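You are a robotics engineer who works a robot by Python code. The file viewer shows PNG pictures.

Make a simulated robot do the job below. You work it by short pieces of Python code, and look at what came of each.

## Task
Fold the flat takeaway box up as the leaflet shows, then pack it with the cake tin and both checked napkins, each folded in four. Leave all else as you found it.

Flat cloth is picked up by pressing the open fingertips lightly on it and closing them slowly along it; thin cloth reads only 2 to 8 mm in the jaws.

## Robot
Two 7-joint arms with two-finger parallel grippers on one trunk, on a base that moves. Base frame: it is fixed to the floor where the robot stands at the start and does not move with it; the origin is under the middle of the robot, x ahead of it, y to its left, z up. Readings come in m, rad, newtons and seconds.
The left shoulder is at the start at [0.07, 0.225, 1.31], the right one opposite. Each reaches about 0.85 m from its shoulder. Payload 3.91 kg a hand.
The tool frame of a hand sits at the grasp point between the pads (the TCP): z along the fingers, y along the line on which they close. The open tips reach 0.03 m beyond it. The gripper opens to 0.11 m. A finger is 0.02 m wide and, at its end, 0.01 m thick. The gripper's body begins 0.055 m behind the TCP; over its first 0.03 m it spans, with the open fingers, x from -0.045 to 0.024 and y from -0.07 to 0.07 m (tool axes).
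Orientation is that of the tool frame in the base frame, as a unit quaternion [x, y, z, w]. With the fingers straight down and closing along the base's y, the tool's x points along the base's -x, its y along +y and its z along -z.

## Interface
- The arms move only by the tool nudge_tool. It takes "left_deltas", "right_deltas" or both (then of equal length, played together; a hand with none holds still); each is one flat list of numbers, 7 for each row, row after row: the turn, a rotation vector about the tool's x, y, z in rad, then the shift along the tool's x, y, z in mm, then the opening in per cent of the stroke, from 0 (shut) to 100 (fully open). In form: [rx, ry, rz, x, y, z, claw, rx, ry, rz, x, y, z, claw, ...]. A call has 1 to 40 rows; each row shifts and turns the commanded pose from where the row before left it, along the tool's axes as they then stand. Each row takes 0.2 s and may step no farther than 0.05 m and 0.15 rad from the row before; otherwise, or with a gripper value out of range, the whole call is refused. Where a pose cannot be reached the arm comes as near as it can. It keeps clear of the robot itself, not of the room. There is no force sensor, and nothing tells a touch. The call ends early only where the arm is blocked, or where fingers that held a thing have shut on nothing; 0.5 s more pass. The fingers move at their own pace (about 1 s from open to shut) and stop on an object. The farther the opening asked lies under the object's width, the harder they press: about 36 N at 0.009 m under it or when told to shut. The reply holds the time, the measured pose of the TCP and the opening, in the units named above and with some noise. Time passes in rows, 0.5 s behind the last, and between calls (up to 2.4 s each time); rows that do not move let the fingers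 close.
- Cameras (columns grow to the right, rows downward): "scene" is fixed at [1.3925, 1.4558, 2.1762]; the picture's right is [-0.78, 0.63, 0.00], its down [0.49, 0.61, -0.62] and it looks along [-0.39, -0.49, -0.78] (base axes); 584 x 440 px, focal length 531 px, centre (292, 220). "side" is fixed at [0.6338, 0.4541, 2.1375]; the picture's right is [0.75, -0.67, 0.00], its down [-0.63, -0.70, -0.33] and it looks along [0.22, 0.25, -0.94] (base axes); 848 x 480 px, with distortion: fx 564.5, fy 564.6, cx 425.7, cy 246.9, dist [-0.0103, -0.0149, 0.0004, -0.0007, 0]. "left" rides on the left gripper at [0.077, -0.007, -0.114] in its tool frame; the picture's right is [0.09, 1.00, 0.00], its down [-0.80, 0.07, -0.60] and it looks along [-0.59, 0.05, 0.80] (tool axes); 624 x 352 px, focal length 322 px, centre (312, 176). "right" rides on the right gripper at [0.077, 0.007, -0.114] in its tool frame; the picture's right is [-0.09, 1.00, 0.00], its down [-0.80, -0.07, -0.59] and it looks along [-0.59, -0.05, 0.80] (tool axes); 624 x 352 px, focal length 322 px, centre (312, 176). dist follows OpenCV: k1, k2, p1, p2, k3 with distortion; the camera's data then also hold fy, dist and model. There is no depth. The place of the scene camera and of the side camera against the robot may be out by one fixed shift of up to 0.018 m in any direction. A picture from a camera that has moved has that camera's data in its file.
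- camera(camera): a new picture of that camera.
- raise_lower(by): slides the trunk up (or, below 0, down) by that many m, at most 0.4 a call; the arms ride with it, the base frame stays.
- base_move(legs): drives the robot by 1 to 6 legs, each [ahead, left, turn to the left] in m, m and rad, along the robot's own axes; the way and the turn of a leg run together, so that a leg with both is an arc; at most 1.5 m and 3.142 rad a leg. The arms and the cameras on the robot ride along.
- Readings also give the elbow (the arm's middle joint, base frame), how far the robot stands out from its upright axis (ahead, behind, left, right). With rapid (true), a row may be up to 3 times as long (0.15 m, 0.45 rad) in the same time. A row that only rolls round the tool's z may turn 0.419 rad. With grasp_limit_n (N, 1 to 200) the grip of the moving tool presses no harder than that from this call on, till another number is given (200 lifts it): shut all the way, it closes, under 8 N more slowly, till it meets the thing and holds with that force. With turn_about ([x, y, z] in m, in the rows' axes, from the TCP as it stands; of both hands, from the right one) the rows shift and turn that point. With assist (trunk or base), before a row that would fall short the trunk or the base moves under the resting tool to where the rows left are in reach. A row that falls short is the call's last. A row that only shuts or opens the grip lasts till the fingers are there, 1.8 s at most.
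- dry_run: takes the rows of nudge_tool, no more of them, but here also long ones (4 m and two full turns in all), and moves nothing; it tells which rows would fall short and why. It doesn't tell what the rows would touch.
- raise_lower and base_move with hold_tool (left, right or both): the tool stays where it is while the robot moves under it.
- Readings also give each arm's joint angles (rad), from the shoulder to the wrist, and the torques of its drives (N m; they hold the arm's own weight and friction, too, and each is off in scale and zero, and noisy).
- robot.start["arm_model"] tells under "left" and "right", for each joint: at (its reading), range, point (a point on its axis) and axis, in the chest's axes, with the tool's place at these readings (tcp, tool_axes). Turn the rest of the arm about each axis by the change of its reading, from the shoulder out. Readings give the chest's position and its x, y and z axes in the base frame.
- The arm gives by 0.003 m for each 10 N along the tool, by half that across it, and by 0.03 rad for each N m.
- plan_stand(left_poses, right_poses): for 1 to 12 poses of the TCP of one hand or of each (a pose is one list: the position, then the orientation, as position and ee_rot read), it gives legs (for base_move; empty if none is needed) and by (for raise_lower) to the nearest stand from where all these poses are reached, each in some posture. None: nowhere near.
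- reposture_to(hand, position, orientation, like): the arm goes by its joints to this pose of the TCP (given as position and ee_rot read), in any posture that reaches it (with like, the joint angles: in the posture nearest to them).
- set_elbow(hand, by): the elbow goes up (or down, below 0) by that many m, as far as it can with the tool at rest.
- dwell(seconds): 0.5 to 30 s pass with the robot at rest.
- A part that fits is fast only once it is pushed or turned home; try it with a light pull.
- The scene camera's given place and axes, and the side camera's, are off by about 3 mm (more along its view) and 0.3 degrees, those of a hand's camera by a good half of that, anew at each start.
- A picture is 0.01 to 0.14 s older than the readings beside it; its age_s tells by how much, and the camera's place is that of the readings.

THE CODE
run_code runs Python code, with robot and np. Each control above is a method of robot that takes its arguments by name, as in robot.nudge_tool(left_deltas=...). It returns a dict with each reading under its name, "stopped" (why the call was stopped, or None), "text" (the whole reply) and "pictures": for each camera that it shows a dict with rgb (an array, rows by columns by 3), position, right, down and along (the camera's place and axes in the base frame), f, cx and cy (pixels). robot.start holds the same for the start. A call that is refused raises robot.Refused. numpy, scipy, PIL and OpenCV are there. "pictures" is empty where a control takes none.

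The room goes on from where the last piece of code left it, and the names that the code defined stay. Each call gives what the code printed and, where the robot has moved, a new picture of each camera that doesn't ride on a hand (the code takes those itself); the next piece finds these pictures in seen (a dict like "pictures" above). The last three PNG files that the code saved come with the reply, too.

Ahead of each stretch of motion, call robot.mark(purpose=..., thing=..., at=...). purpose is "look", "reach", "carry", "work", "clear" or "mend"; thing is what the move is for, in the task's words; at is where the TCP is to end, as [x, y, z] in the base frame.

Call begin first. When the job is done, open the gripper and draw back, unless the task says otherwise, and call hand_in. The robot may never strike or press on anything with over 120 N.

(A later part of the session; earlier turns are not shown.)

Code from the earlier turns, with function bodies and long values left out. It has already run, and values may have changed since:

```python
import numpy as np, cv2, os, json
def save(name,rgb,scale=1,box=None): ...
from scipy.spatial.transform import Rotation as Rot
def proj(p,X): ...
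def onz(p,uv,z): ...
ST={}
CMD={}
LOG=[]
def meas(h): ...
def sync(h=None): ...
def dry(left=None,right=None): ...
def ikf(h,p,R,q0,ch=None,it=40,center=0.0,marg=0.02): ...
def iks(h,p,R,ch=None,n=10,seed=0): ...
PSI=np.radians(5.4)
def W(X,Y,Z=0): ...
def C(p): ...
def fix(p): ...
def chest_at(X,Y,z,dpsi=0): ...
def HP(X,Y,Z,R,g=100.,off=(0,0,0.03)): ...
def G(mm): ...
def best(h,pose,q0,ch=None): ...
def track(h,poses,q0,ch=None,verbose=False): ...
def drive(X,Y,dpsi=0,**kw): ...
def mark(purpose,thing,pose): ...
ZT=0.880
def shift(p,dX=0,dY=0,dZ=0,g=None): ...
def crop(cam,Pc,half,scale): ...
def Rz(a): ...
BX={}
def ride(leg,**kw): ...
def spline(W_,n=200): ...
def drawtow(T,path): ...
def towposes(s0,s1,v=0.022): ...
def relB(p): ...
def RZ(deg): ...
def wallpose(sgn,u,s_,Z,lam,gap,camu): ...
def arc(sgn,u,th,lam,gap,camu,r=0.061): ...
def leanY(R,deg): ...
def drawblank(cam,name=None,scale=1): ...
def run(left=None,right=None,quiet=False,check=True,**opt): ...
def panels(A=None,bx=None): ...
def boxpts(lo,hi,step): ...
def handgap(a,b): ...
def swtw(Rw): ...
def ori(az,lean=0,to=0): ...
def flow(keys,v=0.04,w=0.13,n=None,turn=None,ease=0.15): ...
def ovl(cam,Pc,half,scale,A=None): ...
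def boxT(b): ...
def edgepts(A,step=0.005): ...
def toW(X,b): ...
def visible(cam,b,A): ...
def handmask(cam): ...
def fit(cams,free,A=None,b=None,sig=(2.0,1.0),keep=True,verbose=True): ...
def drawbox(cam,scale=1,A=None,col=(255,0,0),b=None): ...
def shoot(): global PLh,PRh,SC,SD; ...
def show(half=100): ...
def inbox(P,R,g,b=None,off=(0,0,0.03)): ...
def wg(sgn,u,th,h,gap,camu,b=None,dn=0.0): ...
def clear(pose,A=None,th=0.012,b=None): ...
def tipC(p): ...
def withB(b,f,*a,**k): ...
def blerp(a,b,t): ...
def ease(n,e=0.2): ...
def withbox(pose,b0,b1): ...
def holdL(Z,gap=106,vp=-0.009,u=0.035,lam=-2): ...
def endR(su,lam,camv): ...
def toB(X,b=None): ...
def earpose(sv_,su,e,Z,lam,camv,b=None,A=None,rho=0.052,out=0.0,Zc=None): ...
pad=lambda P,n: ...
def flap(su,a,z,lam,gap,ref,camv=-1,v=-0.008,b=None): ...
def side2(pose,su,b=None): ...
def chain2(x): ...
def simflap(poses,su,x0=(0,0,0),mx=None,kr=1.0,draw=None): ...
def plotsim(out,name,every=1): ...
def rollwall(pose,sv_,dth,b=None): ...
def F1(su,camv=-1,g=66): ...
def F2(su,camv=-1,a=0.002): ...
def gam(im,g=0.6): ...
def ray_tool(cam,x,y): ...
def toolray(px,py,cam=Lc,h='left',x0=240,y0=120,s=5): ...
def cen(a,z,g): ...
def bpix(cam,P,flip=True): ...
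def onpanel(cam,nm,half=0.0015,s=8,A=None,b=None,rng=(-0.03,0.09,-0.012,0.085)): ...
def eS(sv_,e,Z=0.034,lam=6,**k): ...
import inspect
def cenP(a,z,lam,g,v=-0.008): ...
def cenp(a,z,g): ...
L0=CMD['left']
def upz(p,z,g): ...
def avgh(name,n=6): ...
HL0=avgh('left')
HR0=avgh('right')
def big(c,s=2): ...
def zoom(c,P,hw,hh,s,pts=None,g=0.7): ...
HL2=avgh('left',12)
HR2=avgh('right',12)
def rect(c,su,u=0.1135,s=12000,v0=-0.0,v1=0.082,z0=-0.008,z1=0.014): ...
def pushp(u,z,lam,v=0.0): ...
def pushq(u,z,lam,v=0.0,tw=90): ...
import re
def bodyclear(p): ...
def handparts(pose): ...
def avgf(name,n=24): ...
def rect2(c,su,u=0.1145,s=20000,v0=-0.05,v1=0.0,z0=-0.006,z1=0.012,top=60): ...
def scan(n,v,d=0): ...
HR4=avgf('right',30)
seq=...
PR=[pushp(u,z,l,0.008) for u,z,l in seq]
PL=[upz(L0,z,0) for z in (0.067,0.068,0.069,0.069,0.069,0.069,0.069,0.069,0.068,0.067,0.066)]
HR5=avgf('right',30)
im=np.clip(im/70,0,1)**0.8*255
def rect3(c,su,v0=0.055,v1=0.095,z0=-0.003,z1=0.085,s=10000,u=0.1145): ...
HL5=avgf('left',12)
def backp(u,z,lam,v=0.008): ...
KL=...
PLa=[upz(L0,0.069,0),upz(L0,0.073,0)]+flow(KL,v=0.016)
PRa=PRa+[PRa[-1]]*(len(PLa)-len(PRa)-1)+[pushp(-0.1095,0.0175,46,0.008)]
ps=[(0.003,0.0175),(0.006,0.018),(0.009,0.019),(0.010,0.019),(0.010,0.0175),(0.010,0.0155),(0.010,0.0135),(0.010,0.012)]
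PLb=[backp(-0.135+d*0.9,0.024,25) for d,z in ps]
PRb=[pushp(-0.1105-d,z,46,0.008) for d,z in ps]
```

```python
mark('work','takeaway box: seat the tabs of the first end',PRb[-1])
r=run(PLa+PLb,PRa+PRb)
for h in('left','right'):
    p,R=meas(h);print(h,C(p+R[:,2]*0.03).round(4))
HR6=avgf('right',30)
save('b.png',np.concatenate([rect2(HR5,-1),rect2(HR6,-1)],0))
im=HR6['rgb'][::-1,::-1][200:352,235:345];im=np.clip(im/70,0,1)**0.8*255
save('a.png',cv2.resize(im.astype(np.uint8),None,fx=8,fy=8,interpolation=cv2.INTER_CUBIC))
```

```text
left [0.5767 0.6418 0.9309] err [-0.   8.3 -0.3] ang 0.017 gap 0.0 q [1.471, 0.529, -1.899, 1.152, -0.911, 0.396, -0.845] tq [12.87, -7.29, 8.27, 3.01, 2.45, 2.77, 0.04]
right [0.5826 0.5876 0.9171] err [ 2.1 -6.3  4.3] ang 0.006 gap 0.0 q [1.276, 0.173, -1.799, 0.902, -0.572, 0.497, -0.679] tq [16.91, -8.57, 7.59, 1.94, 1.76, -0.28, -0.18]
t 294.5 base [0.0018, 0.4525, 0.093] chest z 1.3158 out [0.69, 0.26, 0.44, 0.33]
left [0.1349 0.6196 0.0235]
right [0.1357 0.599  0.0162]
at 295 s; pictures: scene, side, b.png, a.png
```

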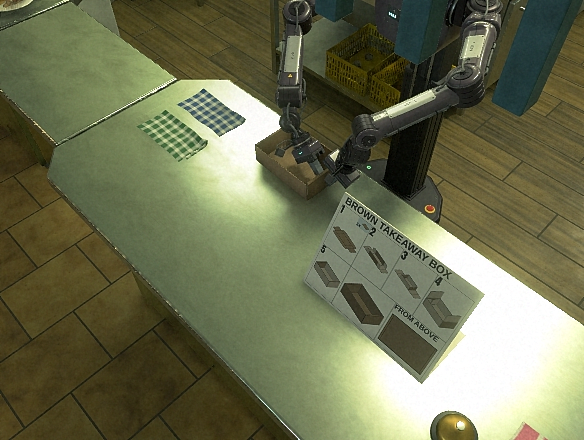

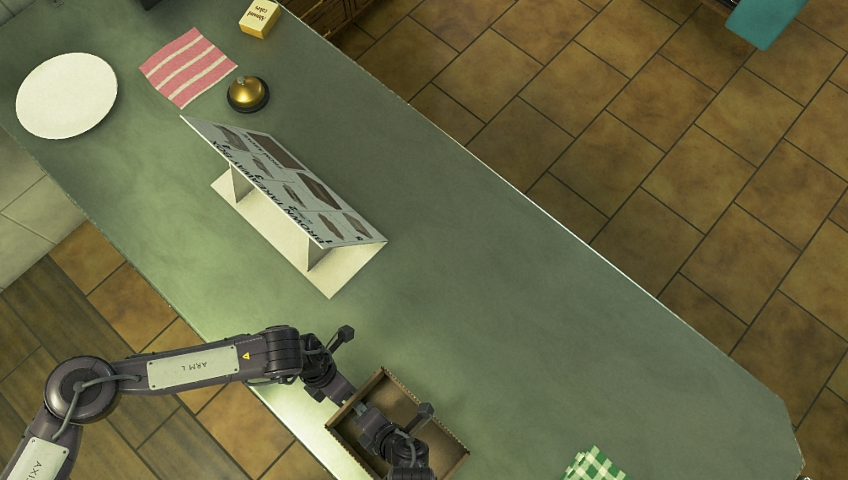

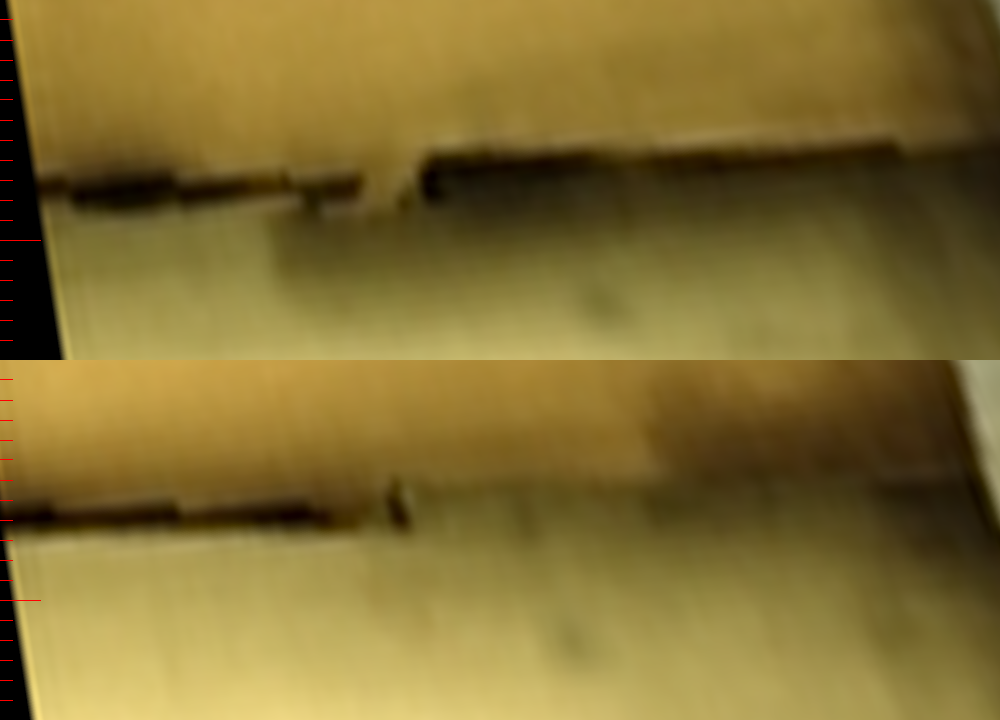

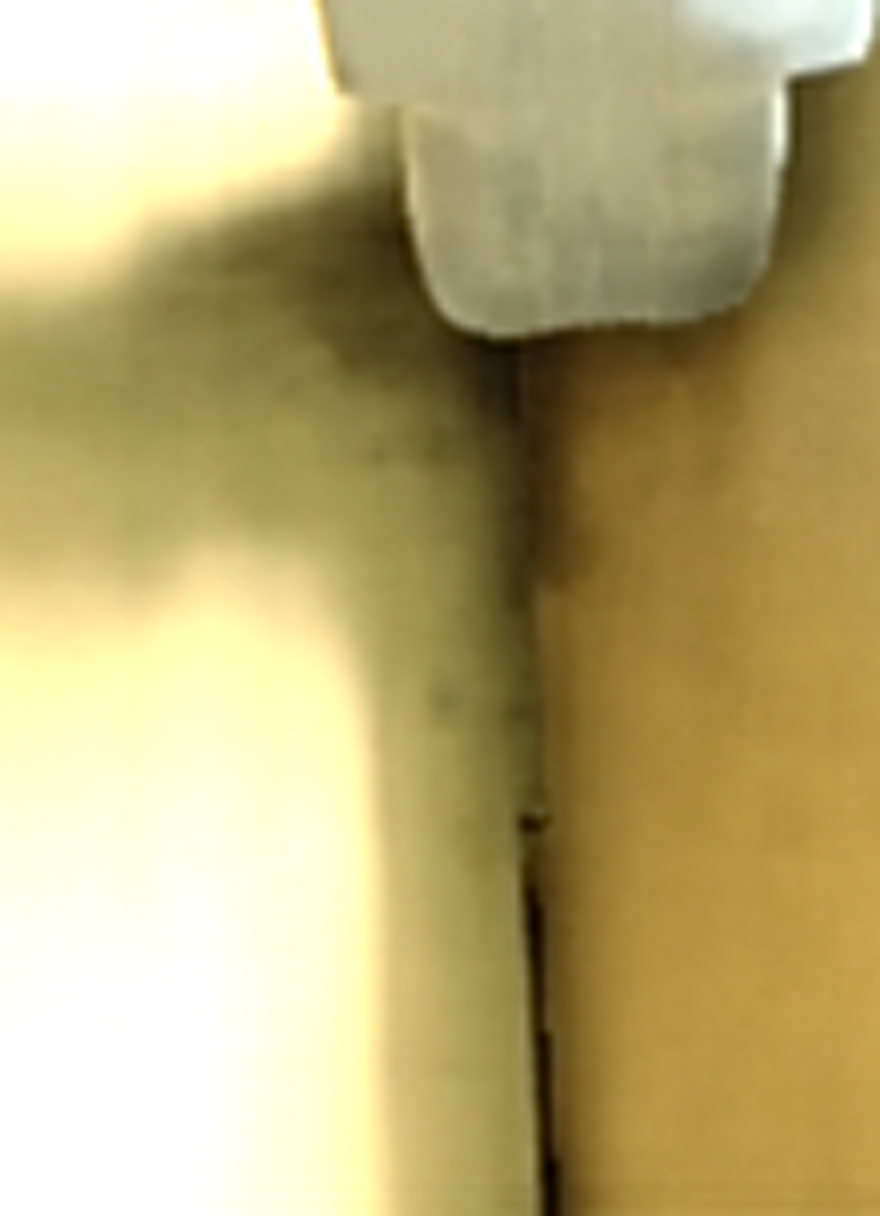

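```python
AM=robot.start['arm_model']
print(str(AM['left'])[:700])
def parse(t,h):
    d={}
    for l in t.split('\n'):
        for k in('joint angles','joint torques','position'):
            if l.startswith(h+'_'+k+':'): d[k]=np.array(eval(l.split(':',1)[1]))
        if l.startswith('chest axes:'): d['ax']=np.array(eval(l.split(':',1)[1]))
        if l.startswith('time_s:'): d['t']=float(l.split(':')[1])
    return d
for i,t in enumerate(LOG):
    a=parse(t,'left');b=parse(t,'right')
    if 'position' in a and (max(a['position'][2],b['position'][2])<0.914 or i>92): print(i,a['t'],a['position'],b['position'])
```

```text
{'at': [-0.52168, 2.09719, 0.19129, 1.81008, -1.08141, 0.34575, 2.08776], 'range': [[-1.15192, 2.96706], [-0.40143, 2.56563], [-2.56563, 2.56563], [0.03491, 2.51327], [-1.46608, 1.46608], [-2.00713, 2.00713], [-3.00197, 3.00197]], 'point': [[0.0647, 0.1523, 0.0008], [0.0647, 0.2223, 0.0009], [0.0871, 0.3, 0.0404], [0.158, 0.4795, 0.1256], [0.4092, 0.4112, 0.0079], [0.4223, 0.4335, -0.0625], [0.4227, 0.4337, -0.1175]], 'axis': [[0.0, -1.0, -0.0021], [0.869, 0.001, -0.4948], [-0.2485, -0.8637, -0.4384], [-0.2547, 0.4949, -0.8308], [-0.463, -0.8167, -0.3445], [-0.8691, 0.4947, -0.0046], [-0.007, -0.0029, 1.0]], 'slides': [False, False, False, False, False, False, False], 'tcp': [0.4236, 0.4341,
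8 30.1 [0.7966 0.18   0.9113] [ 0.8115 -0.0021  0.9111]
9 44.2 [0.7962 0.1791 0.9113] [ 0.8119 -0.0012  0.911 ]
10 52.0 [0.7965 0.1797 0.9113] [ 0.8119 -0.0013  0.911 ]
11 61.6 [0.8073 0.1801 0.9113] [ 0.8114 -0.001   0.9111]
13 68.9 [0.7731 0.1781 0.9137] [ 0.79   -0.0022  0.9137]
16 76.6 [0.7396 0.4572 0.9113] [0.7524 0.2772 0.911 ]
17 83.7 [0.7398 0.4568 0.9113] [0.7518 0.2774 0.9109]
45 152.0 [0.3704 0.59   0.9082] [0.5623 0.5091 0.9135]
55 174.9 [0.5657 0.5521 0.9135] [0.391  0.3957 0.9088]
93 274.2 [0.5948 0.6158 0.9206] [0.496  0.3974 0.921 ]
94 276.6 [0.5952 0.6152 0.921 ] [0.6172 0.3768 0.9209]
95 279.6 [0.5941 0.617  0.9974] [0.6166 0.3759 0.9978]
96 281.5 [0.5937 0.6168 0.9877] [0.6157 0.3762 0.9859]
97 282.6 [0.5937 0.6167 0.9875] [0.6156 0.3763 0.9855]
98 286.3 [0.5939 0.6167 0.9875] [0.5793 0.5814 0.9281]
99 288.2 [0.5945 0.6171 0.9876] [0.5814 0.5823 0.9267]
100 290.7 [0.5949 0.6178 0.9876] [0.5807 0.5849 0.9144]
101 294.5 [0.5767 0.6418 0.9309] [0.5826 0.5876 0.9171]
at 295 s; pictures: none, as the robot has not moved
```

```python
def jac(h,q):
    m=AM[h];P=np.array(m['point'],float);A=np.array(m['axis'],float);tcp=np.array(m['tcp'],float);T=np.array(m['tool_axes'],float)
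    for j in range(7):
        R=Rot.from_rotvec(A[j]/np.linalg.norm(A[j])*(q[j]-m['at'][j])).as_matrix()
        P[j+1:]=(P[j+1:]-P[j])@R.T+P[j];A[j+1:]=A[j+1:]@R.T;tcp=R@(tcp-P[j])+P[j];T=T@R.T
    tip=tcp+T[2]*0.03
    return np.cross(A,tip-P)
def force(h,i0,i1):
    a=parse(LOG[i0],h);b=parse(LOG[i1],h);J=jac(h,b['joint angles'])
    F,*_=np.linalg.lstsq(J,-(b['joint torques']-a['joint torques']),rcond=None);return F.round(1),(J@F+(b['joint torques']-a['joint torques'])).round(1)
for h in('left','right'):
    print(h,force(h,95,96),force(h,95,97),force(h,96,97))
```

```text
left (array([-1.8,  1.6, 15.2]), array([ 0.1, -0.1, -0.2,  0. ,  0. , -0. , -0. ])) (array([-3.4,  2.5, 23. ]), array([ 0.1, -0.1, -0.3,  0.1,  0.1,  0. , -0. ])) (array([-1.5,  1. ,  7.8]), array([ 0. ,  0. , -0.1,  0.1,  0.1,  0. ,  0. ]))
right (array([-0.7, -1.2, 15.5]), array([ 0.1, -0.4, -0.3, -0. , -0.1, -0.2, -0.1])) (array([-0.4, -1.3, 22.5]), array([ 0.2, -0.7, -0.6, -0.1, -0.1, -0.1, -0.1])) (array([ 0.3, -0.2,  7. ]), array([ 0.1, -0.2, -0.2, -0.1, -0. ,  0.1, -0. ]))
at 295 s; pictures: none, as the robot has not moved
```

```python
HL6=avgf('left',12);shoot()
save('a.png',big(dict(HL6,rgb=(np.clip(HL6['rgb']/200,0,1)**0.7*255).astype(np.uint8))))
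save('b.png',crop(SD,(0.142,0.57,0.05),60,9))
save('c.png',crop(SC,(0.142,0.53,0.04),55,10))
```

```text
at 295 s; pictures: a.png, b.png, c.png
```

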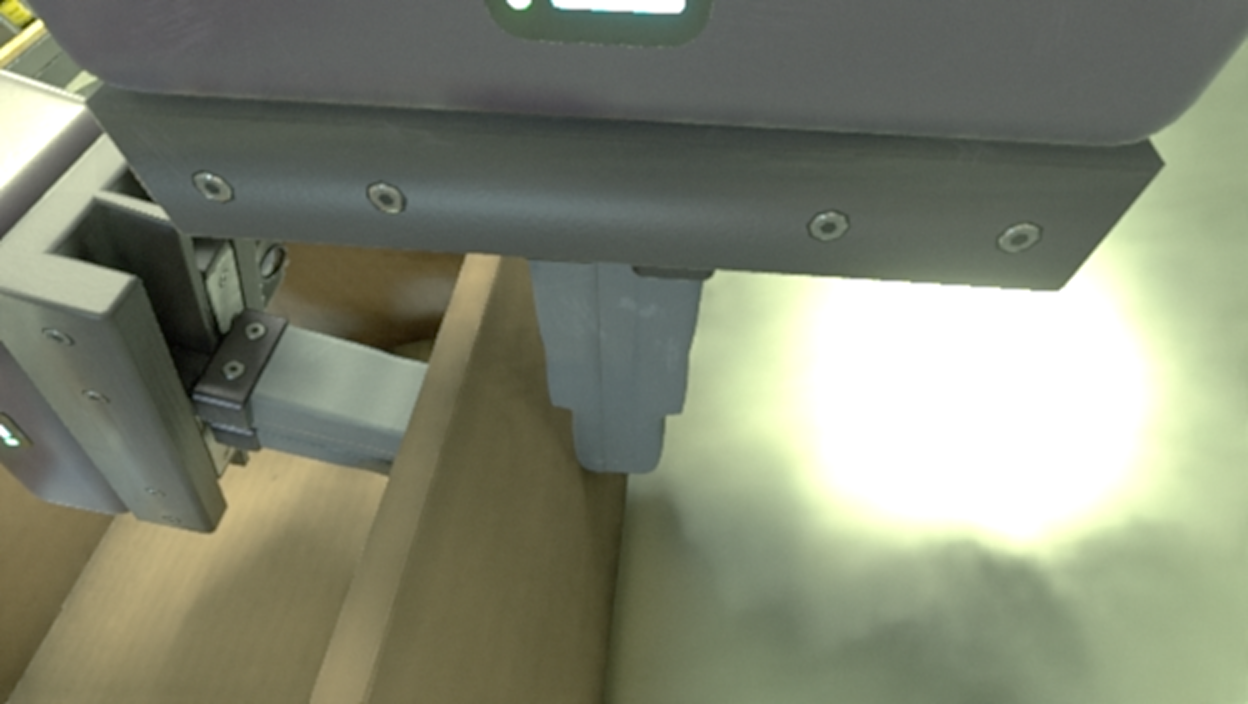

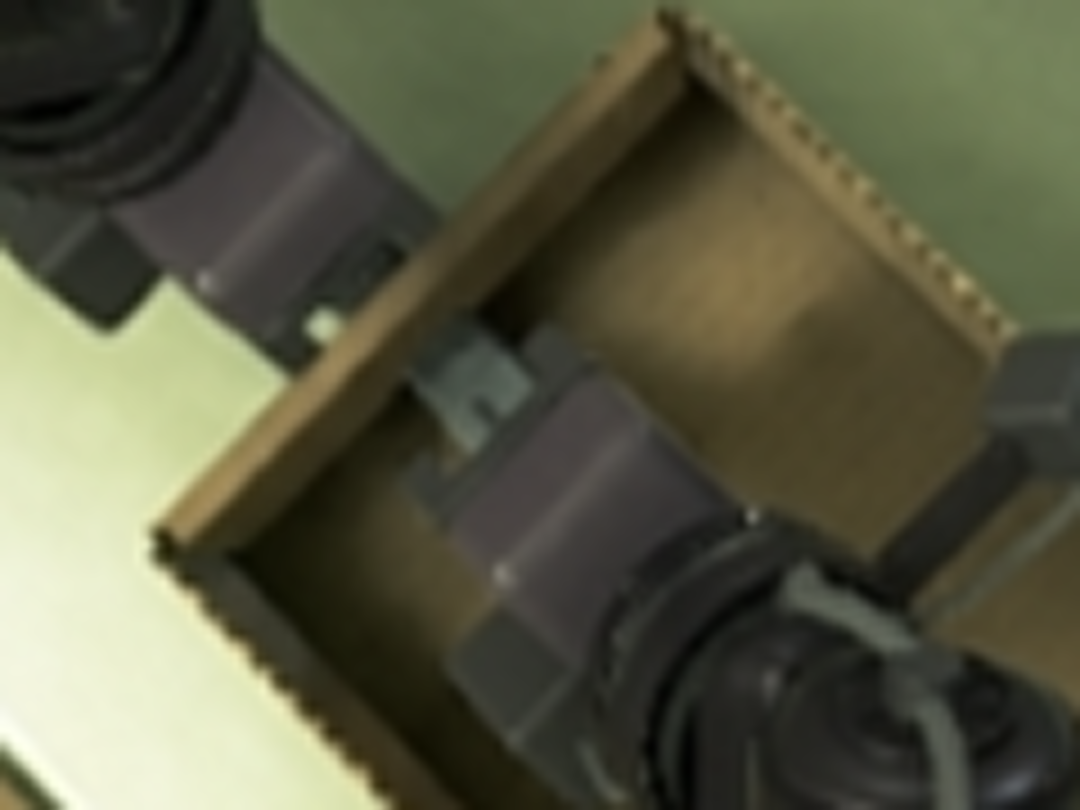

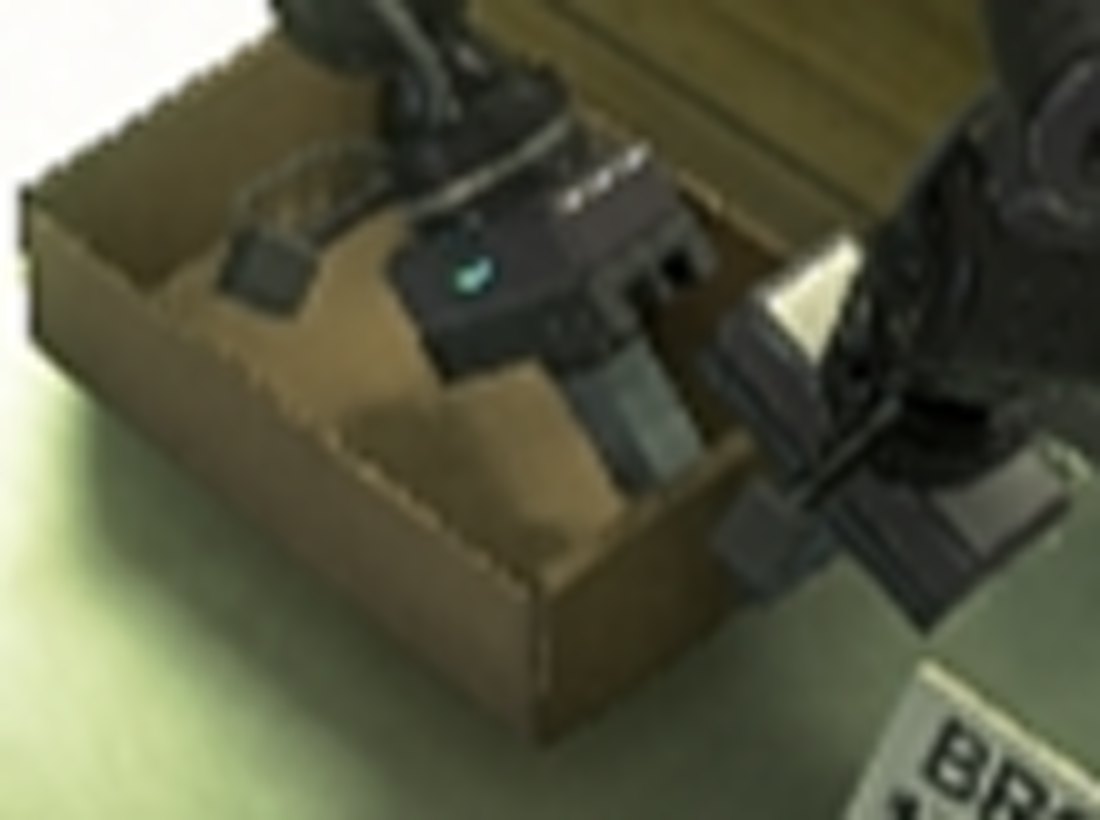

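```python
BX['Y']=0.486
Lt=lambda z: inbox([0.0,-0.1195,z],endR(-1,0,-1),0)
KL=[backp(-0.137,0.025,25),backp(-0.142,0.045,21),backp(-0.141,0.074,11,0.005),backp(-0.131,0.087,4,0.002),Lt(0.083)]
PL=[backp(-0.130,0.024,25),backp(-0.137,0.025,25)]+flow(KL,v=0.018)
PR=[pushp(-0.114,0.0145,46,0.008),pushp(-0.1095,0.0165,46,0.008)]
PR+= [PR[-1]]*(len(PL)-2)
for z,u in ((0.078,-0.1095),(0.073,-0.112),(0.068,-0.115),(0.063,-0.1155),(0.058,-0.1155),(0.054,-0.1155),(0.052,-0.1155),(0.052,-0.1155)):
    PL.append(Lt(z));PR.append(pushp(u,0.016,46,0.008))
mark('work','takeaway box: press the first end wall home',PL[-1])
r=run(PL,PR)
for h in('left','right'):
    p,R=meas(h);print(h,C(p+R[:,2]*0.03).round(4))
print(force('left',95,len(LOG)-1))
HR7=avgf('right',30)
save('b.png',np.concatenate([rect2(HR6,-1),rect2(HR7,-1)],0))
im=HR7['rgb'][::-1,::-1][200:352,235:345];im=np.clip(im/70,0,1)**0.8*255
save('a.png',cv2.resize(im.astype(np.uint8),None,fx=8,fy=8,interpolation=cv2.INTER_CUBIC))
```

```text
time_s: 298.5
left_position: [0.5922, 0.6163, 0.9859]
left_ee_rot: [0.999, 0.048, 0.002, -0.004]
left_finger_gap: 0.0
left_joint angles: [1.655, 0.204, -2.004, 1.028, -1.251, 0.269, -0.716]
left_joint torques: [11.92, -0.82, 4.07, -0.64, -0.27, 0.31, 0.09]
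left_elbow: [0.344, 0.753, 1.332]
right_position: [0.5838, 0.5872, 0.9141]
right_ee_rot: [0.921, 0.041, -0.015, -0.388]
right_finger_gap: 0.0
right_joint angles: [1.274, 0.175, -1.799, 0.909, -0.572, 0.487, -0.679]
right_joint torques: [22.93, -2.32, 8.69, 0.47, 1.19, 0.37, -0.18]
right_elbow: [0.381, 0.228, 1.224]
left joints allow a turn about the tool's z of: [2.618, -3.84]
right joints allow a turn about the tool's z of: [5.061, -2.967]
trunk travel left (down, up): [-0.811, 0.129]
robot x, y, heading: [0.0021, 0.4526, 0.093]
stands out: [0.7, 0.26, 0.35, 0.33]
chest position: [0.0111, 0.4526, 1.3151]
chest axes: [[0.9956, 0.0932, -0.0058], [-0.0932, 0.9957, 0.0], [0.0058, 0.0006, 1.0]]
stopped in row 17 (left hand): the arm was blocked; the commanded pose is now the measured one
STOPPED: stopped in row 17 (left hand): the arm was blocked; the commanded pose is now the measured one
left [0.5922 0.6163 0.9859] err [ 5.8  0.1 23.9] ang 0.009 gap 0.0 q [1.655, 0.204, -2.004, 1.028, -1.251, 0.269, -0.716] tq [11.92, -0.82, 4.07, -0.64, -0.27, 0.31, 0.09]
right [0.5838 0.5872 0.9141] err [ 3.  -2.8 -2.7] ang 0.010 gap 0.0 q [1.274, 0.175, -1.799, 0.909, -0.572, 0.487, -0.679] tq [22.93, -2.32, 8.69, 0.47, 1.19, 0.37, -0.18]
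t 298.5 base [0.0021, 0.4526, 0.093] chest z 1.3151 out [0.7, 0.26, 0.35, 0.33]
!! ['stopped in row 17 (left hand): the arm was blocked; the commanded pose is now the measured one']
Traceback (most recent call last):
  File "code167", line 10, in <module>
    r=run(PL,PR)
  File "code61", line 23, in run
    if r['stopped'] or any('short' in t for t in bad): raise RuntimeError('call did not end as planned')
                                                       ^^^^^^^^^^^^^^^^^^^^^^^^^^^^^^^^^^^^^^^^^^^^^^^^^
RuntimeError: call did not end as planned
at 299 s; pictures: scene, side
```

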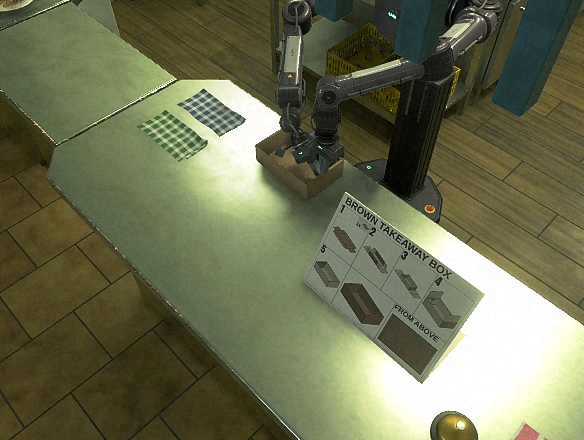

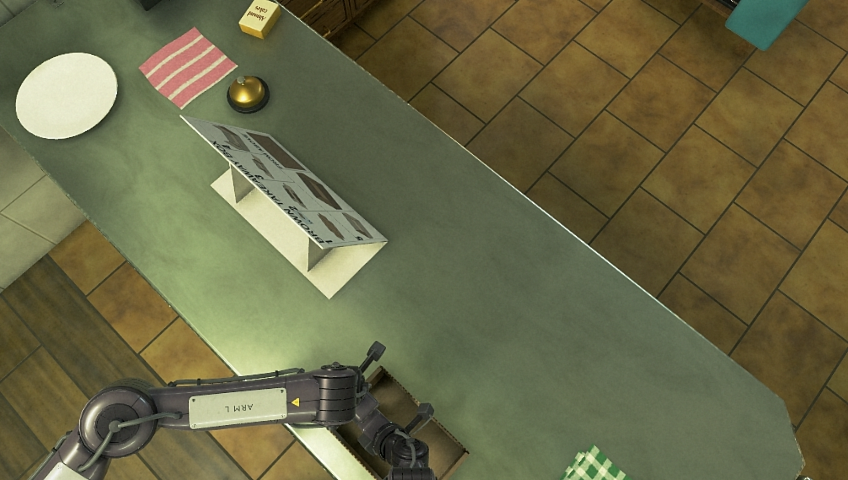

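```python
HR7=avgf('right',30)
save('b.png',np.concatenate([rect2(HR6,-1),rect2(HR7,-1)],0))
im=HR7['rgb'][::-1,::-1][200:352,235:345];im=np.clip(im/70,0,1)**0.8*255
save('a.png',cv2.resize(im.astype(np.uint8),None,fx=8,fy=8,interpolation=cv2.INTER_CUBIC))
print(tipC(CMD['left']),tipC(CMD['right']))
```

```text
[142. 605.  52.] [134. 602.  16.]
at 299 s; pictures: b.png, a.png
```

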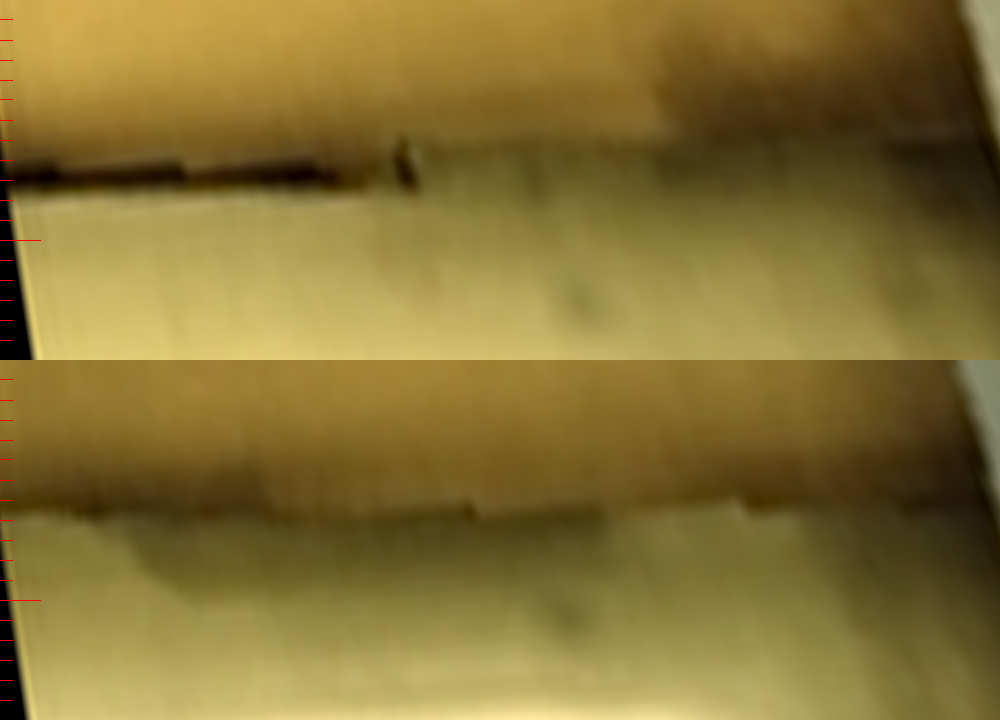

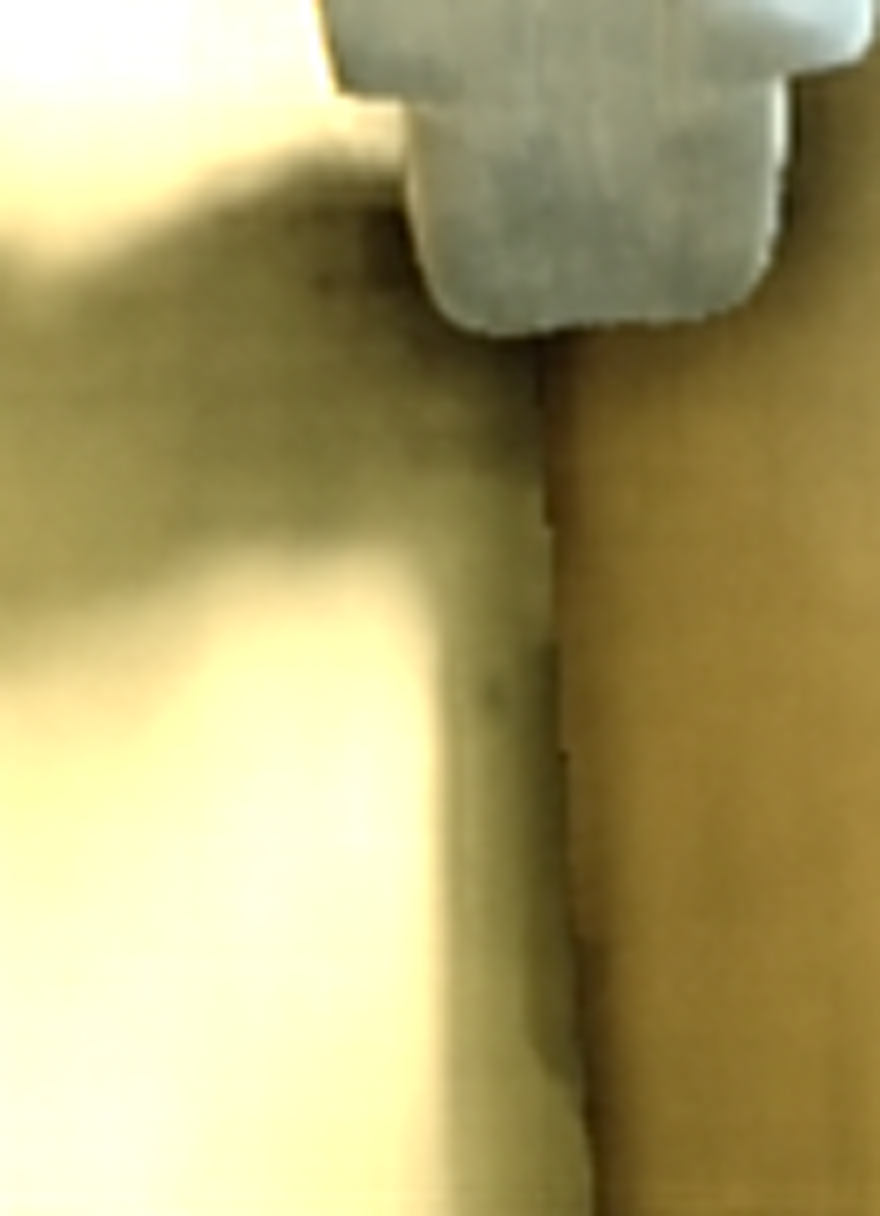

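```python
sync()
shoot()
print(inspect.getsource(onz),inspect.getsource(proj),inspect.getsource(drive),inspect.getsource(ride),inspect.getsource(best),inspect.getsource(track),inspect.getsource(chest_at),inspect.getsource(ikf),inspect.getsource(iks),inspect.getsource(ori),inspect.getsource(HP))
SDf=fix(avgf('side',20))
save('a.png',cv2.resize(SDf['rgb'][0:50,228:292].astype(np.uint8),None,fx=18,fy=18,interpolation=cv2.INTER_CUBIC))
save('b.png',cv2.resize(SDf['rgb'][0:240,0:420].astype(np.uint8),None,fx=3,fy=3,interpolation=cv2.INTER_CUBIC))
```

```text
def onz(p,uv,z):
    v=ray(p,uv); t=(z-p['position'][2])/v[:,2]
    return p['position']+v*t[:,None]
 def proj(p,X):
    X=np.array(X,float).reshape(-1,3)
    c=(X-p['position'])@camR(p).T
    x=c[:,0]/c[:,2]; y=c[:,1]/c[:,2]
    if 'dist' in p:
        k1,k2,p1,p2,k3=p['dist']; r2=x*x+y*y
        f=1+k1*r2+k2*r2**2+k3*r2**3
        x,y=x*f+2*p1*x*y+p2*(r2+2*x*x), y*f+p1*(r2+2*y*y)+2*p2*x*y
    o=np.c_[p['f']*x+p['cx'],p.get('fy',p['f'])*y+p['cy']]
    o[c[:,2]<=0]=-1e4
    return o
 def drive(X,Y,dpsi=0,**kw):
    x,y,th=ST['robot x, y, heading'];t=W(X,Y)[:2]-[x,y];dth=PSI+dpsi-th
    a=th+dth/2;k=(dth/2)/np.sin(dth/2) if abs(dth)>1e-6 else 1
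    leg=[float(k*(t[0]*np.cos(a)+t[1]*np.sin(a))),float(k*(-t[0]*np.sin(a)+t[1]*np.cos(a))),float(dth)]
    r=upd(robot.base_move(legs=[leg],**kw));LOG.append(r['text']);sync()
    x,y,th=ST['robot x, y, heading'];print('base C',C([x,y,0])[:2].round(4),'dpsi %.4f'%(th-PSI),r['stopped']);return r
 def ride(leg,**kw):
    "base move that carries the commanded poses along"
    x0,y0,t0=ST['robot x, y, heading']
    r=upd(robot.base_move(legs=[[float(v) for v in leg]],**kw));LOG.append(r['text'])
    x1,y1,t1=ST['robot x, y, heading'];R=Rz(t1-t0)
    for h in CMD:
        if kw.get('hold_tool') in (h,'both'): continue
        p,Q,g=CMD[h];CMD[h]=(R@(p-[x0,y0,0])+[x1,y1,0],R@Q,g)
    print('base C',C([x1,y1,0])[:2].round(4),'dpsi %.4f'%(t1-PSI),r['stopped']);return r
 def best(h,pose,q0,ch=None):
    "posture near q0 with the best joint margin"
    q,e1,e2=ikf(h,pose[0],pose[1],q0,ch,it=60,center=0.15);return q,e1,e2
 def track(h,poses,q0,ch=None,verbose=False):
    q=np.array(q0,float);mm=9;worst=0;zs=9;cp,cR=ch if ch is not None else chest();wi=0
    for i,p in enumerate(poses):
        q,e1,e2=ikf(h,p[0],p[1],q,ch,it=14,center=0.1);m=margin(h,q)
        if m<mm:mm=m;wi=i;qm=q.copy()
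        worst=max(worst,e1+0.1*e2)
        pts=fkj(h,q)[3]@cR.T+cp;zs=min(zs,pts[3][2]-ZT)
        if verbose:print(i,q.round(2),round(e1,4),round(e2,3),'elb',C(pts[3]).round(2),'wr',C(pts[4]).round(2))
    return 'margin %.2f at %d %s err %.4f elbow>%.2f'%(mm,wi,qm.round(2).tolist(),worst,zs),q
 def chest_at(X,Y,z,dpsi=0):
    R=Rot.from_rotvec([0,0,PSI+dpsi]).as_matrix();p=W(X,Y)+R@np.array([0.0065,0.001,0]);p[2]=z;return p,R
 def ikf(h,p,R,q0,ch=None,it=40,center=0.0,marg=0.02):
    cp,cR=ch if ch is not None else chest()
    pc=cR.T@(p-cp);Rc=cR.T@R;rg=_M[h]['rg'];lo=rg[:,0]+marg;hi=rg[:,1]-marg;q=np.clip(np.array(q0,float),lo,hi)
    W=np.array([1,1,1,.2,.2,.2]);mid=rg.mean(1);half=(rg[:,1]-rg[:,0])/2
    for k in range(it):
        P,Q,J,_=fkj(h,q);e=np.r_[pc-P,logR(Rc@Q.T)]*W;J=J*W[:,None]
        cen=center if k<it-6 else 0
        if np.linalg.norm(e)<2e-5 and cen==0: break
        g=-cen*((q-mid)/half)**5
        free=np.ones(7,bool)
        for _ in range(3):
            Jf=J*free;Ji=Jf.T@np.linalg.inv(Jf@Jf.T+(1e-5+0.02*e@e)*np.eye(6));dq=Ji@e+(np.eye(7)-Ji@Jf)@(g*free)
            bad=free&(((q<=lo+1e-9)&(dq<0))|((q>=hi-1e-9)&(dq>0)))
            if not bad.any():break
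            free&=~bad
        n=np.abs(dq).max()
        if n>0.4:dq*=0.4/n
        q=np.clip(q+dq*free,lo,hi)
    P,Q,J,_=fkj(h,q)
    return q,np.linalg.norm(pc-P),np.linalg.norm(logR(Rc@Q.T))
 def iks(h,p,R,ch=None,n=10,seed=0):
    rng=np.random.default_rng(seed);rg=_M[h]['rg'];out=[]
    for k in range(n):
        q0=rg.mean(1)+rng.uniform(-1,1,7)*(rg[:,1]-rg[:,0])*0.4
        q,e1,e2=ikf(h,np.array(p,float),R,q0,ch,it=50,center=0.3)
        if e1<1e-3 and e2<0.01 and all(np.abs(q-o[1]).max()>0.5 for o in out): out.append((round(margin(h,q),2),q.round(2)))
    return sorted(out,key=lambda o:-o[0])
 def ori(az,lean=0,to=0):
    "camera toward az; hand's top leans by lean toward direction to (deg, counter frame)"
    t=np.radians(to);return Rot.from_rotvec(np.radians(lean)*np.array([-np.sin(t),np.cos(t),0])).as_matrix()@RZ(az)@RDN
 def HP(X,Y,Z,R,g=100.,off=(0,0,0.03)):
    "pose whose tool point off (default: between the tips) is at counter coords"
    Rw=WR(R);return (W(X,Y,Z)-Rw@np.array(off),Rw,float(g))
at 299 s; pictures: a.png, b.png
```

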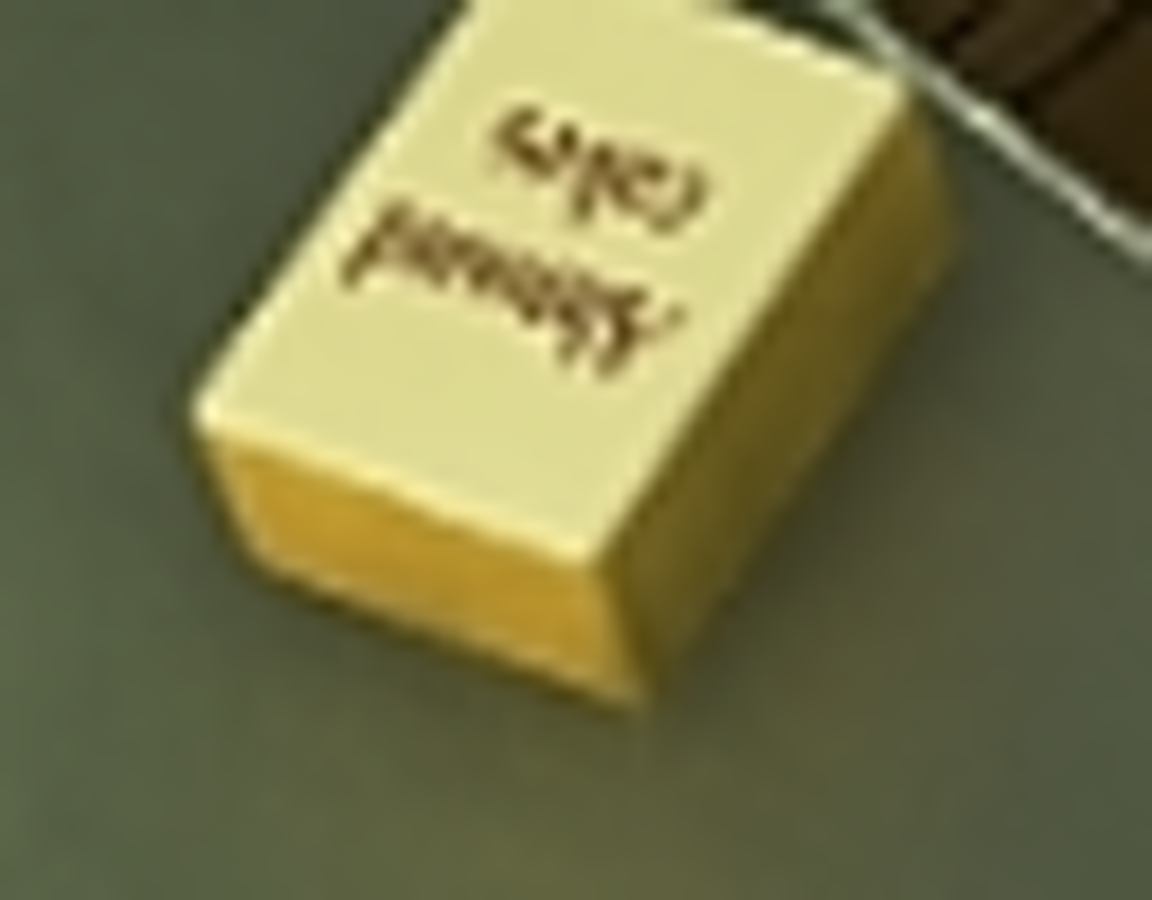

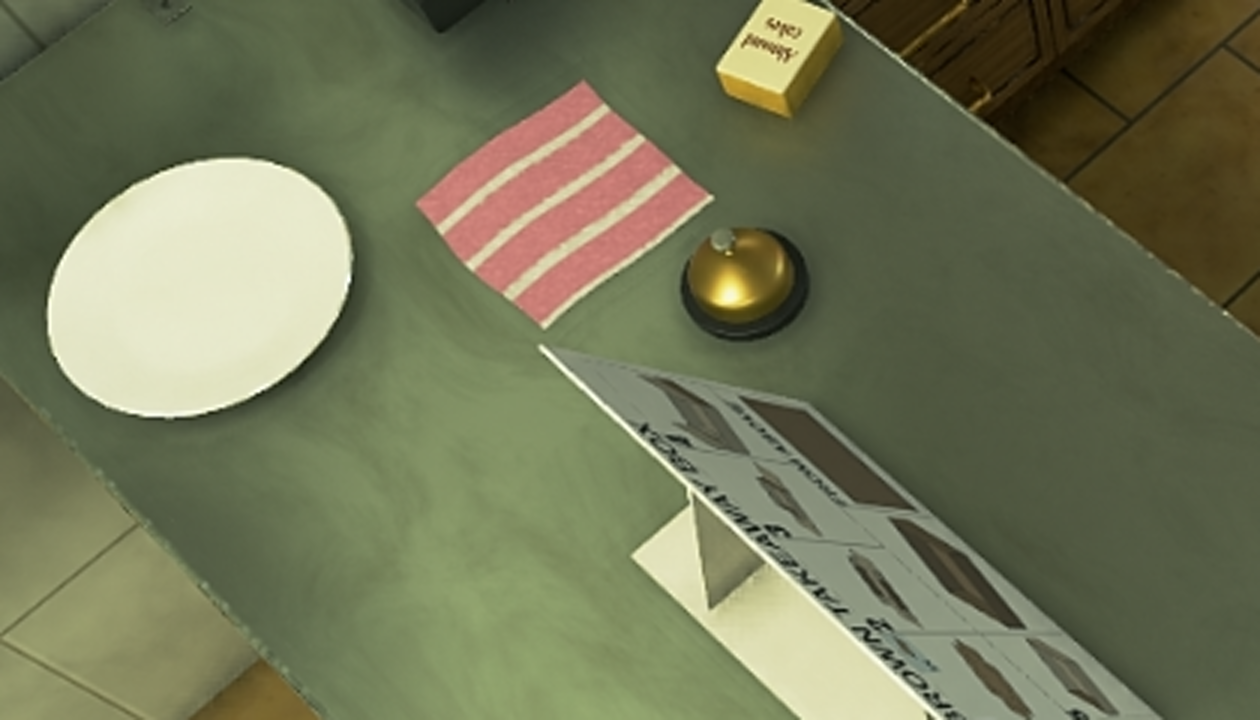

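```python
from scipy.optimize import least_squares
px=lambda x,y:(228+(x+0.5)/18-0.5,(y+0.5)/18-0.5)
obs={(-1,1,1):px(186,420),(-1,-1,1):px(596,568),(1,-1,1):px(922,82),(-1,1,0):px(250,565),(-1,-1,0):px(648,716),(1,-1,0):px(968,225)}
def tinpts(x,keys):
    X,Y,a,L,Wd,H=x;R=Rz(a)
    return np.array([W(*(np.array([X,Y,0])+R@[k[0]*L/2,k[1]*Wd/2,k[2]*H])) for k in keys])
res=least_squares(lambda x:(proj(SDf,tinpts(x,obs))-np.array(list(obs.values()))).ravel(),[0.67,1.5,0.35,0.1,0.07,0.05])
TIN=res.x;print(TIN.round(4),np.degrees(TIN[2]),res.fun.round(1))
for nm,uv,z in(('bell base',(745/3,283/3),0.01),('bell top',(723/3,240/3),0.07),('dark corner',(440/3,32/3),0),('dark corner2',(500/3,0),0),('dark3',(402/3,0),0),('red1',(585/3,82/3),0),('red2',(713/3,198/3),0),('red3',(545/3,327/3),0),('red4',(417/3,205/3),0),('plate',(200/3,287/3),0.02),('leaf top',(541/3,346/3),0.265),('leaf foot',(632/3,556/3),0),('wall',(0,75/3),0),('wall',(130/3,0),0),('far edge',(900/3,58/3),0),('near edge',(0,375/3),0),('thing',(170/3,15/3),0)):
    print(nm,C(onz(SDf,[uv],ZT+z))[0].round(3))
```

```text
[0.6678 1.5037 0.3327 0.0989 0.0688 0.0307] 19.06016871378506 [ 0.   0.  -0.1  0.2 -0.1 -0.1 -0.  -0.   0.1 -0.2  0.1  0.1]
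bell base [0.487 1.346 0.01 ]
bell top [0.486 1.346 0.07 ]
dark corner [ 0.478  1.767 -0.   ]
dark corner2 [ 0.539  1.755 -0.   ]
dark3 [ 0.477  1.823 -0.   ]
red1 [ 0.532  1.623 -0.   ]
red2 [ 0.528  1.44  -0.   ]
red3 [ 0.344  1.446 -0.   ]
red4 [ 0.347  1.628 -0.   ]
plate [0.167 1.68  0.02 ]
leaf top [0.296 1.22  0.265]
leaf foot [ 0.255  1.224 -0.   ]
wall [0.174 2.034 0.   ]
wall [ 0.305  2.016 -0.   ]
far edge [ 0.744  1.432 -0.   ]
near edge [-0.002  1.755 -0.   ]
thing [ 0.321  1.972 -0.   ]
at 299 s; pictures: none, as the robot has not moved
```

```python
print(re.findall(r'left_ee_rot.*',LOG[13]),re.findall(r'left_ee_rot.*',LOG[12]),re.findall(r'left_ee_rot.*',LOG[18]))
ta=np.degrees(TIN[2]);td=np.array([np.cos(TIN[2]),np.sin(TIN[2])])
def tinpose(lean,back=0.0,g=100,dz=0,off=-0.002):
    R=ori(ta,lean,ta+180);c=TIN[:2]+td*off
    P=np.array([c[0],c[1],0.011+dz])-R[:,2]*back
    return HP(*P,R,G(g))
qL=np.array(ST['left_joint angles'])
for lean in (16,20):
  for z in (1.315,1.24,1.17):
    for hd in (-50,-70):
      for Xb in (-0.235,):
        Yb=1.47-(0.07*np.sin(np.radians(hd))+0.225*np.cos(np.radians(hd)))
        ch=chest_at(Xb,Yb,z,np.radians(hd));p=tinpose(lean)
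        S=iks('left',p[0],p[1],ch,n=8)
        print(lean,z,hd,round(Yb,2),[(m,q.tolist()) for m,q in S[:2]])
```

```text
['left_ee_rot: [0.624, 0.686, 0.276, 0.253]'] ['left_ee_rot: [0.649, 0.716, 0.189, 0.174]'] ['left_ee_rot: [0.654, 0.717, 0.179, 0.161]']
16 1.315 -50 1.38 []
16 1.315 -70 1.46 [(np.float64(0.31), [0.32, 1.06, 0.74, 0.34, -0.59, -1.04, -2.14]), (np.float64(0.21), [1.03, 1.19, -2.17, 0.24, -0.67, 0.69, -0.38])]
16 1.24 -50 1.38 [(np.float64(0.33), [0.91, 0.93, 0.2, 0.36, -0.68, -1.18, -2.12])]
16 1.24 -70 1.46 [(np.float64(0.46), [0.26, 1.13, 0.84, 0.49, -0.9, -1.18, -1.88]), (np.float64(0.31), [1.66, 1.09, 2.26, 0.56, 0.81, 0.57, 1.15])]
16 1.17 -50 1.38 [(np.float64(0.39), [1.01, 0.97, 0.2, 0.42, -0.86, -1.32, -1.99]), (np.float64(0.02), [-1.13, 2.31, -0.32, 0.74, -0.16, 0.85, 0.19])]
16 1.17 -70 1.46 [(np.float64(0.49), [2.1, 1.01, 2.07, 0.78, 0.65, 0.71, 0.9]), (np.float64(0.46), [-0.69, 2.05, -0.76, 0.88, -0.21, 0.78, 0.15])]
20 1.315 -50 1.38 [(np.float64(0.28), [0.79, 0.86, 0.16, 0.31, -0.48, -0.98, -2.2]), (np.float64(0.05), [1.23, 0.84, -2.51, 0.19, -0.56, 0.69, -0.27])]
20 1.315 -70 1.46 [(np.float64(0.43), [0.17, 1.06, 0.68, 0.47, -0.74, -0.94, -1.88]), (np.float64(0.32), [0.96, 1.28, -1.7, 0.35, -0.85, 0.32, -0.67])]
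20 1.24 -50 1.38 [(np.float64(0.45), [0.79, 0.95, 0.15, 0.49, -0.82, -1.1, -1.91]), (np.float64(0.23), [1.46, 0.93, -2.17, 0.27, -0.98, 0.4, -0.76])]
20 1.24 -70 1.46 [(np.float64(0.53), [0.12, 1.08, 0.89, 0.65, -0.94, -1.15, -1.79]), (np.float64(0.49), [1.62, 0.97, 2.07, 0.69, 0.86, 0.35, 1.25])]
20 1.17 -50 1.38 [(np.float64(0.51), [0.87, 0.97, 0.24, 0.57, -0.95, -1.29, -1.86]), (np.float64(0.24), [1.64, 0.97, -2.07, 0.28, -1.18, 0.25, -0.94])]
20 1.17 -70 1.46 [(np.float64(0.59), [2.01, 0.92, 1.97, 0.87, 0.73, 0.53, 1.01]), (np.float64(0.51), [-0.59, 2.06, -0.76, 0.97, -0.33, 0.64, 0.06])]
at 299 s; pictures: none, as the robot has not moved
```

```python
x,y,th=ST['robot x, y, heading'];B0=np.r_[C([x,y,0])[:2],th-PSI];B1=np.array([-0.24,1.44,np.radians(-70)])
def arcpose(Ba,Bb,t):
    dth=Bb[2]-Ba[2];R=lambda a:np.array([[np.cos(a),-np.sin(a)],[np.sin(a),np.cos(a)]])
    c=np.linalg.solve(np.eye(2)-R(dth),Bb[:2]-R(dth)@Ba[:2]);return np.r_[c+R(dth*t)@(Ba[:2]-c),Ba[2]+dth*t]
def rel(B,a,l): return B[:2]+Rz(B[2])[:2,:2]@[a,l]
# leaflet as points
LEAF=np.array([[0.296+(0.446-0.296)*s,Y,0.265*(1-s)] for s in np.linspace(0,1,12) for Y in np.linspace(0.80,1.23,20)]+[[0.26,Y,0] for Y in np.linspace(0.80,1.23,20)])
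for al in((0.20,0.52),(0.15,0.50),(0.10,0.52)):
    print(al,[tuple(rel(arcpose(B0,B1,t),*al).round(2)) for t in (0,0.4,0.6,0.8,0.9,1)],min(np.linalg.norm(LEAF[:,:2]-rel(arcpose(B0,B1,t),*al),axis=1).min() for t in np.linspace(0,1,40)).round(3))
print([arcpose(B0,B1,t).round(2) for t in (0.25,0.5,0.75,0.9)])
cl=rel(B0,0.15,0.52);cr=rel(B0,0.42,-0.217)
KL=[CMD['left'],shift(CMD['left'],0,0,0.035,0),HP(0.04,0.74,0.16,ori(20),G(40)),HP(-0.12,0.92,0.17,ori(55),G(85)),HP(cl[0],cl[1],0.16,ori(85),100)]
KR=[CMD['right'],pushp(-0.098,0.024,45,0.008),pushp(-0.055,0.072,38,0.008),HP(0.10,0.45,0.125,ori(0,22,-90),G(20)),HP(cr[0],cr[1],0.14,ori(0),G(45))]
PL=flow(KL,v=0.042);PR=flow(KR,v=0.035)
print(len(PL),len(PR));print(track('left',PL,qL)[0],track('right',PR,ST['right_joint angles'])[0])
for a,b in list(zip(PL,PR))[:6]: print(tipC(a),tipC(b),float(handgap(a,b)),round(bodyclear(b),3))
print(dry(PL,pad(PR,len(PL)) if len(PR)<len(PL) else PR))
qT=track('left',PL,qL)[1];print(qT.round(2))
```

```text
(0.2, 0.52) [(np.float64(-0.25), np.float64(1.02)), (np.float64(-0.09), np.float64(1.27)), (np.float64(0.03), np.float64(1.35)), (np.float64(0.17), np.float64(1.41)), (np.float64(0.24), np.float64(1.42)), (np.float64(0.32), np.float64(1.43))] 0.195
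(0.15, 0.5) [(np.float64(-0.3), np.float64(1.0)), (np.float64(-0.15), np.float64(1.27)), (np.float64(-0.02), np.float64(1.37)), (np.float64(0.12), np.float64(1.44)), (np.float64(0.2), np.float64(1.46)), (np.float64(0.28), np.float64(1.47))] 0.236
(0.1, 0.52) [(np.float64(-0.35), np.float64(1.02)), (np.float64(-0.18), np.float64(1.31)), (np.float64(-0.04), np.float64(1.42)), (np.float64(0.11), np.float64(1.49)), (np.float64(0.2), np.float64(1.51)), (np.float64(0.28), np.float64(1.52))] 0.29
[array([-0.51,  0.75, -0.31]), array([-0.5 ,  1.  , -0.61]), array([-0.4 ,  1.24, -0.92]), array([-0.31,  1.37, -1.1 ])]
20 15
margin 0.02 at 9 [2.14, 1.2, -2.16, 1.97, -1.45, 0.16, -0.21] err 0.1377 elbow>0.44 margin 0.14 at 14 [1.95, 0.89, -2.03, 2.05, -1.32, 0.13, -0.44] err 0.0000 elbow>0.34
[148. 605.  90.] [135. 589.  20.] 0.019 0.015
[148. 605. 111.] [134. 571.  37.] 0.034 0.025
[140. 616. 127.] [134. 552.  62.] 0.045 0.031
[119. 642. 140.] [132. 529.  81.] 0.071 0.049
[ 91. 677. 150.] [124. 504. 100.] 0.113 0.07
[ 62. 714. 157.] [113. 478. 115.] 0.163 0.091
left hand would fall short: row 12, 13, 14, 15, 16, 17, 18, 19, 20 (row 12: joint 3, 5 at its end (1 is at the shoulder); short by 0.018 m and 0.052 rad; another posture of the arm reaches the last pose; with assist the robot looks for a place from which the rows are in reach)
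[ 0.93  2.45 -1.33  2.24 -1.11  0.25 -0.18]
at 299 s; pictures: scene, side
```

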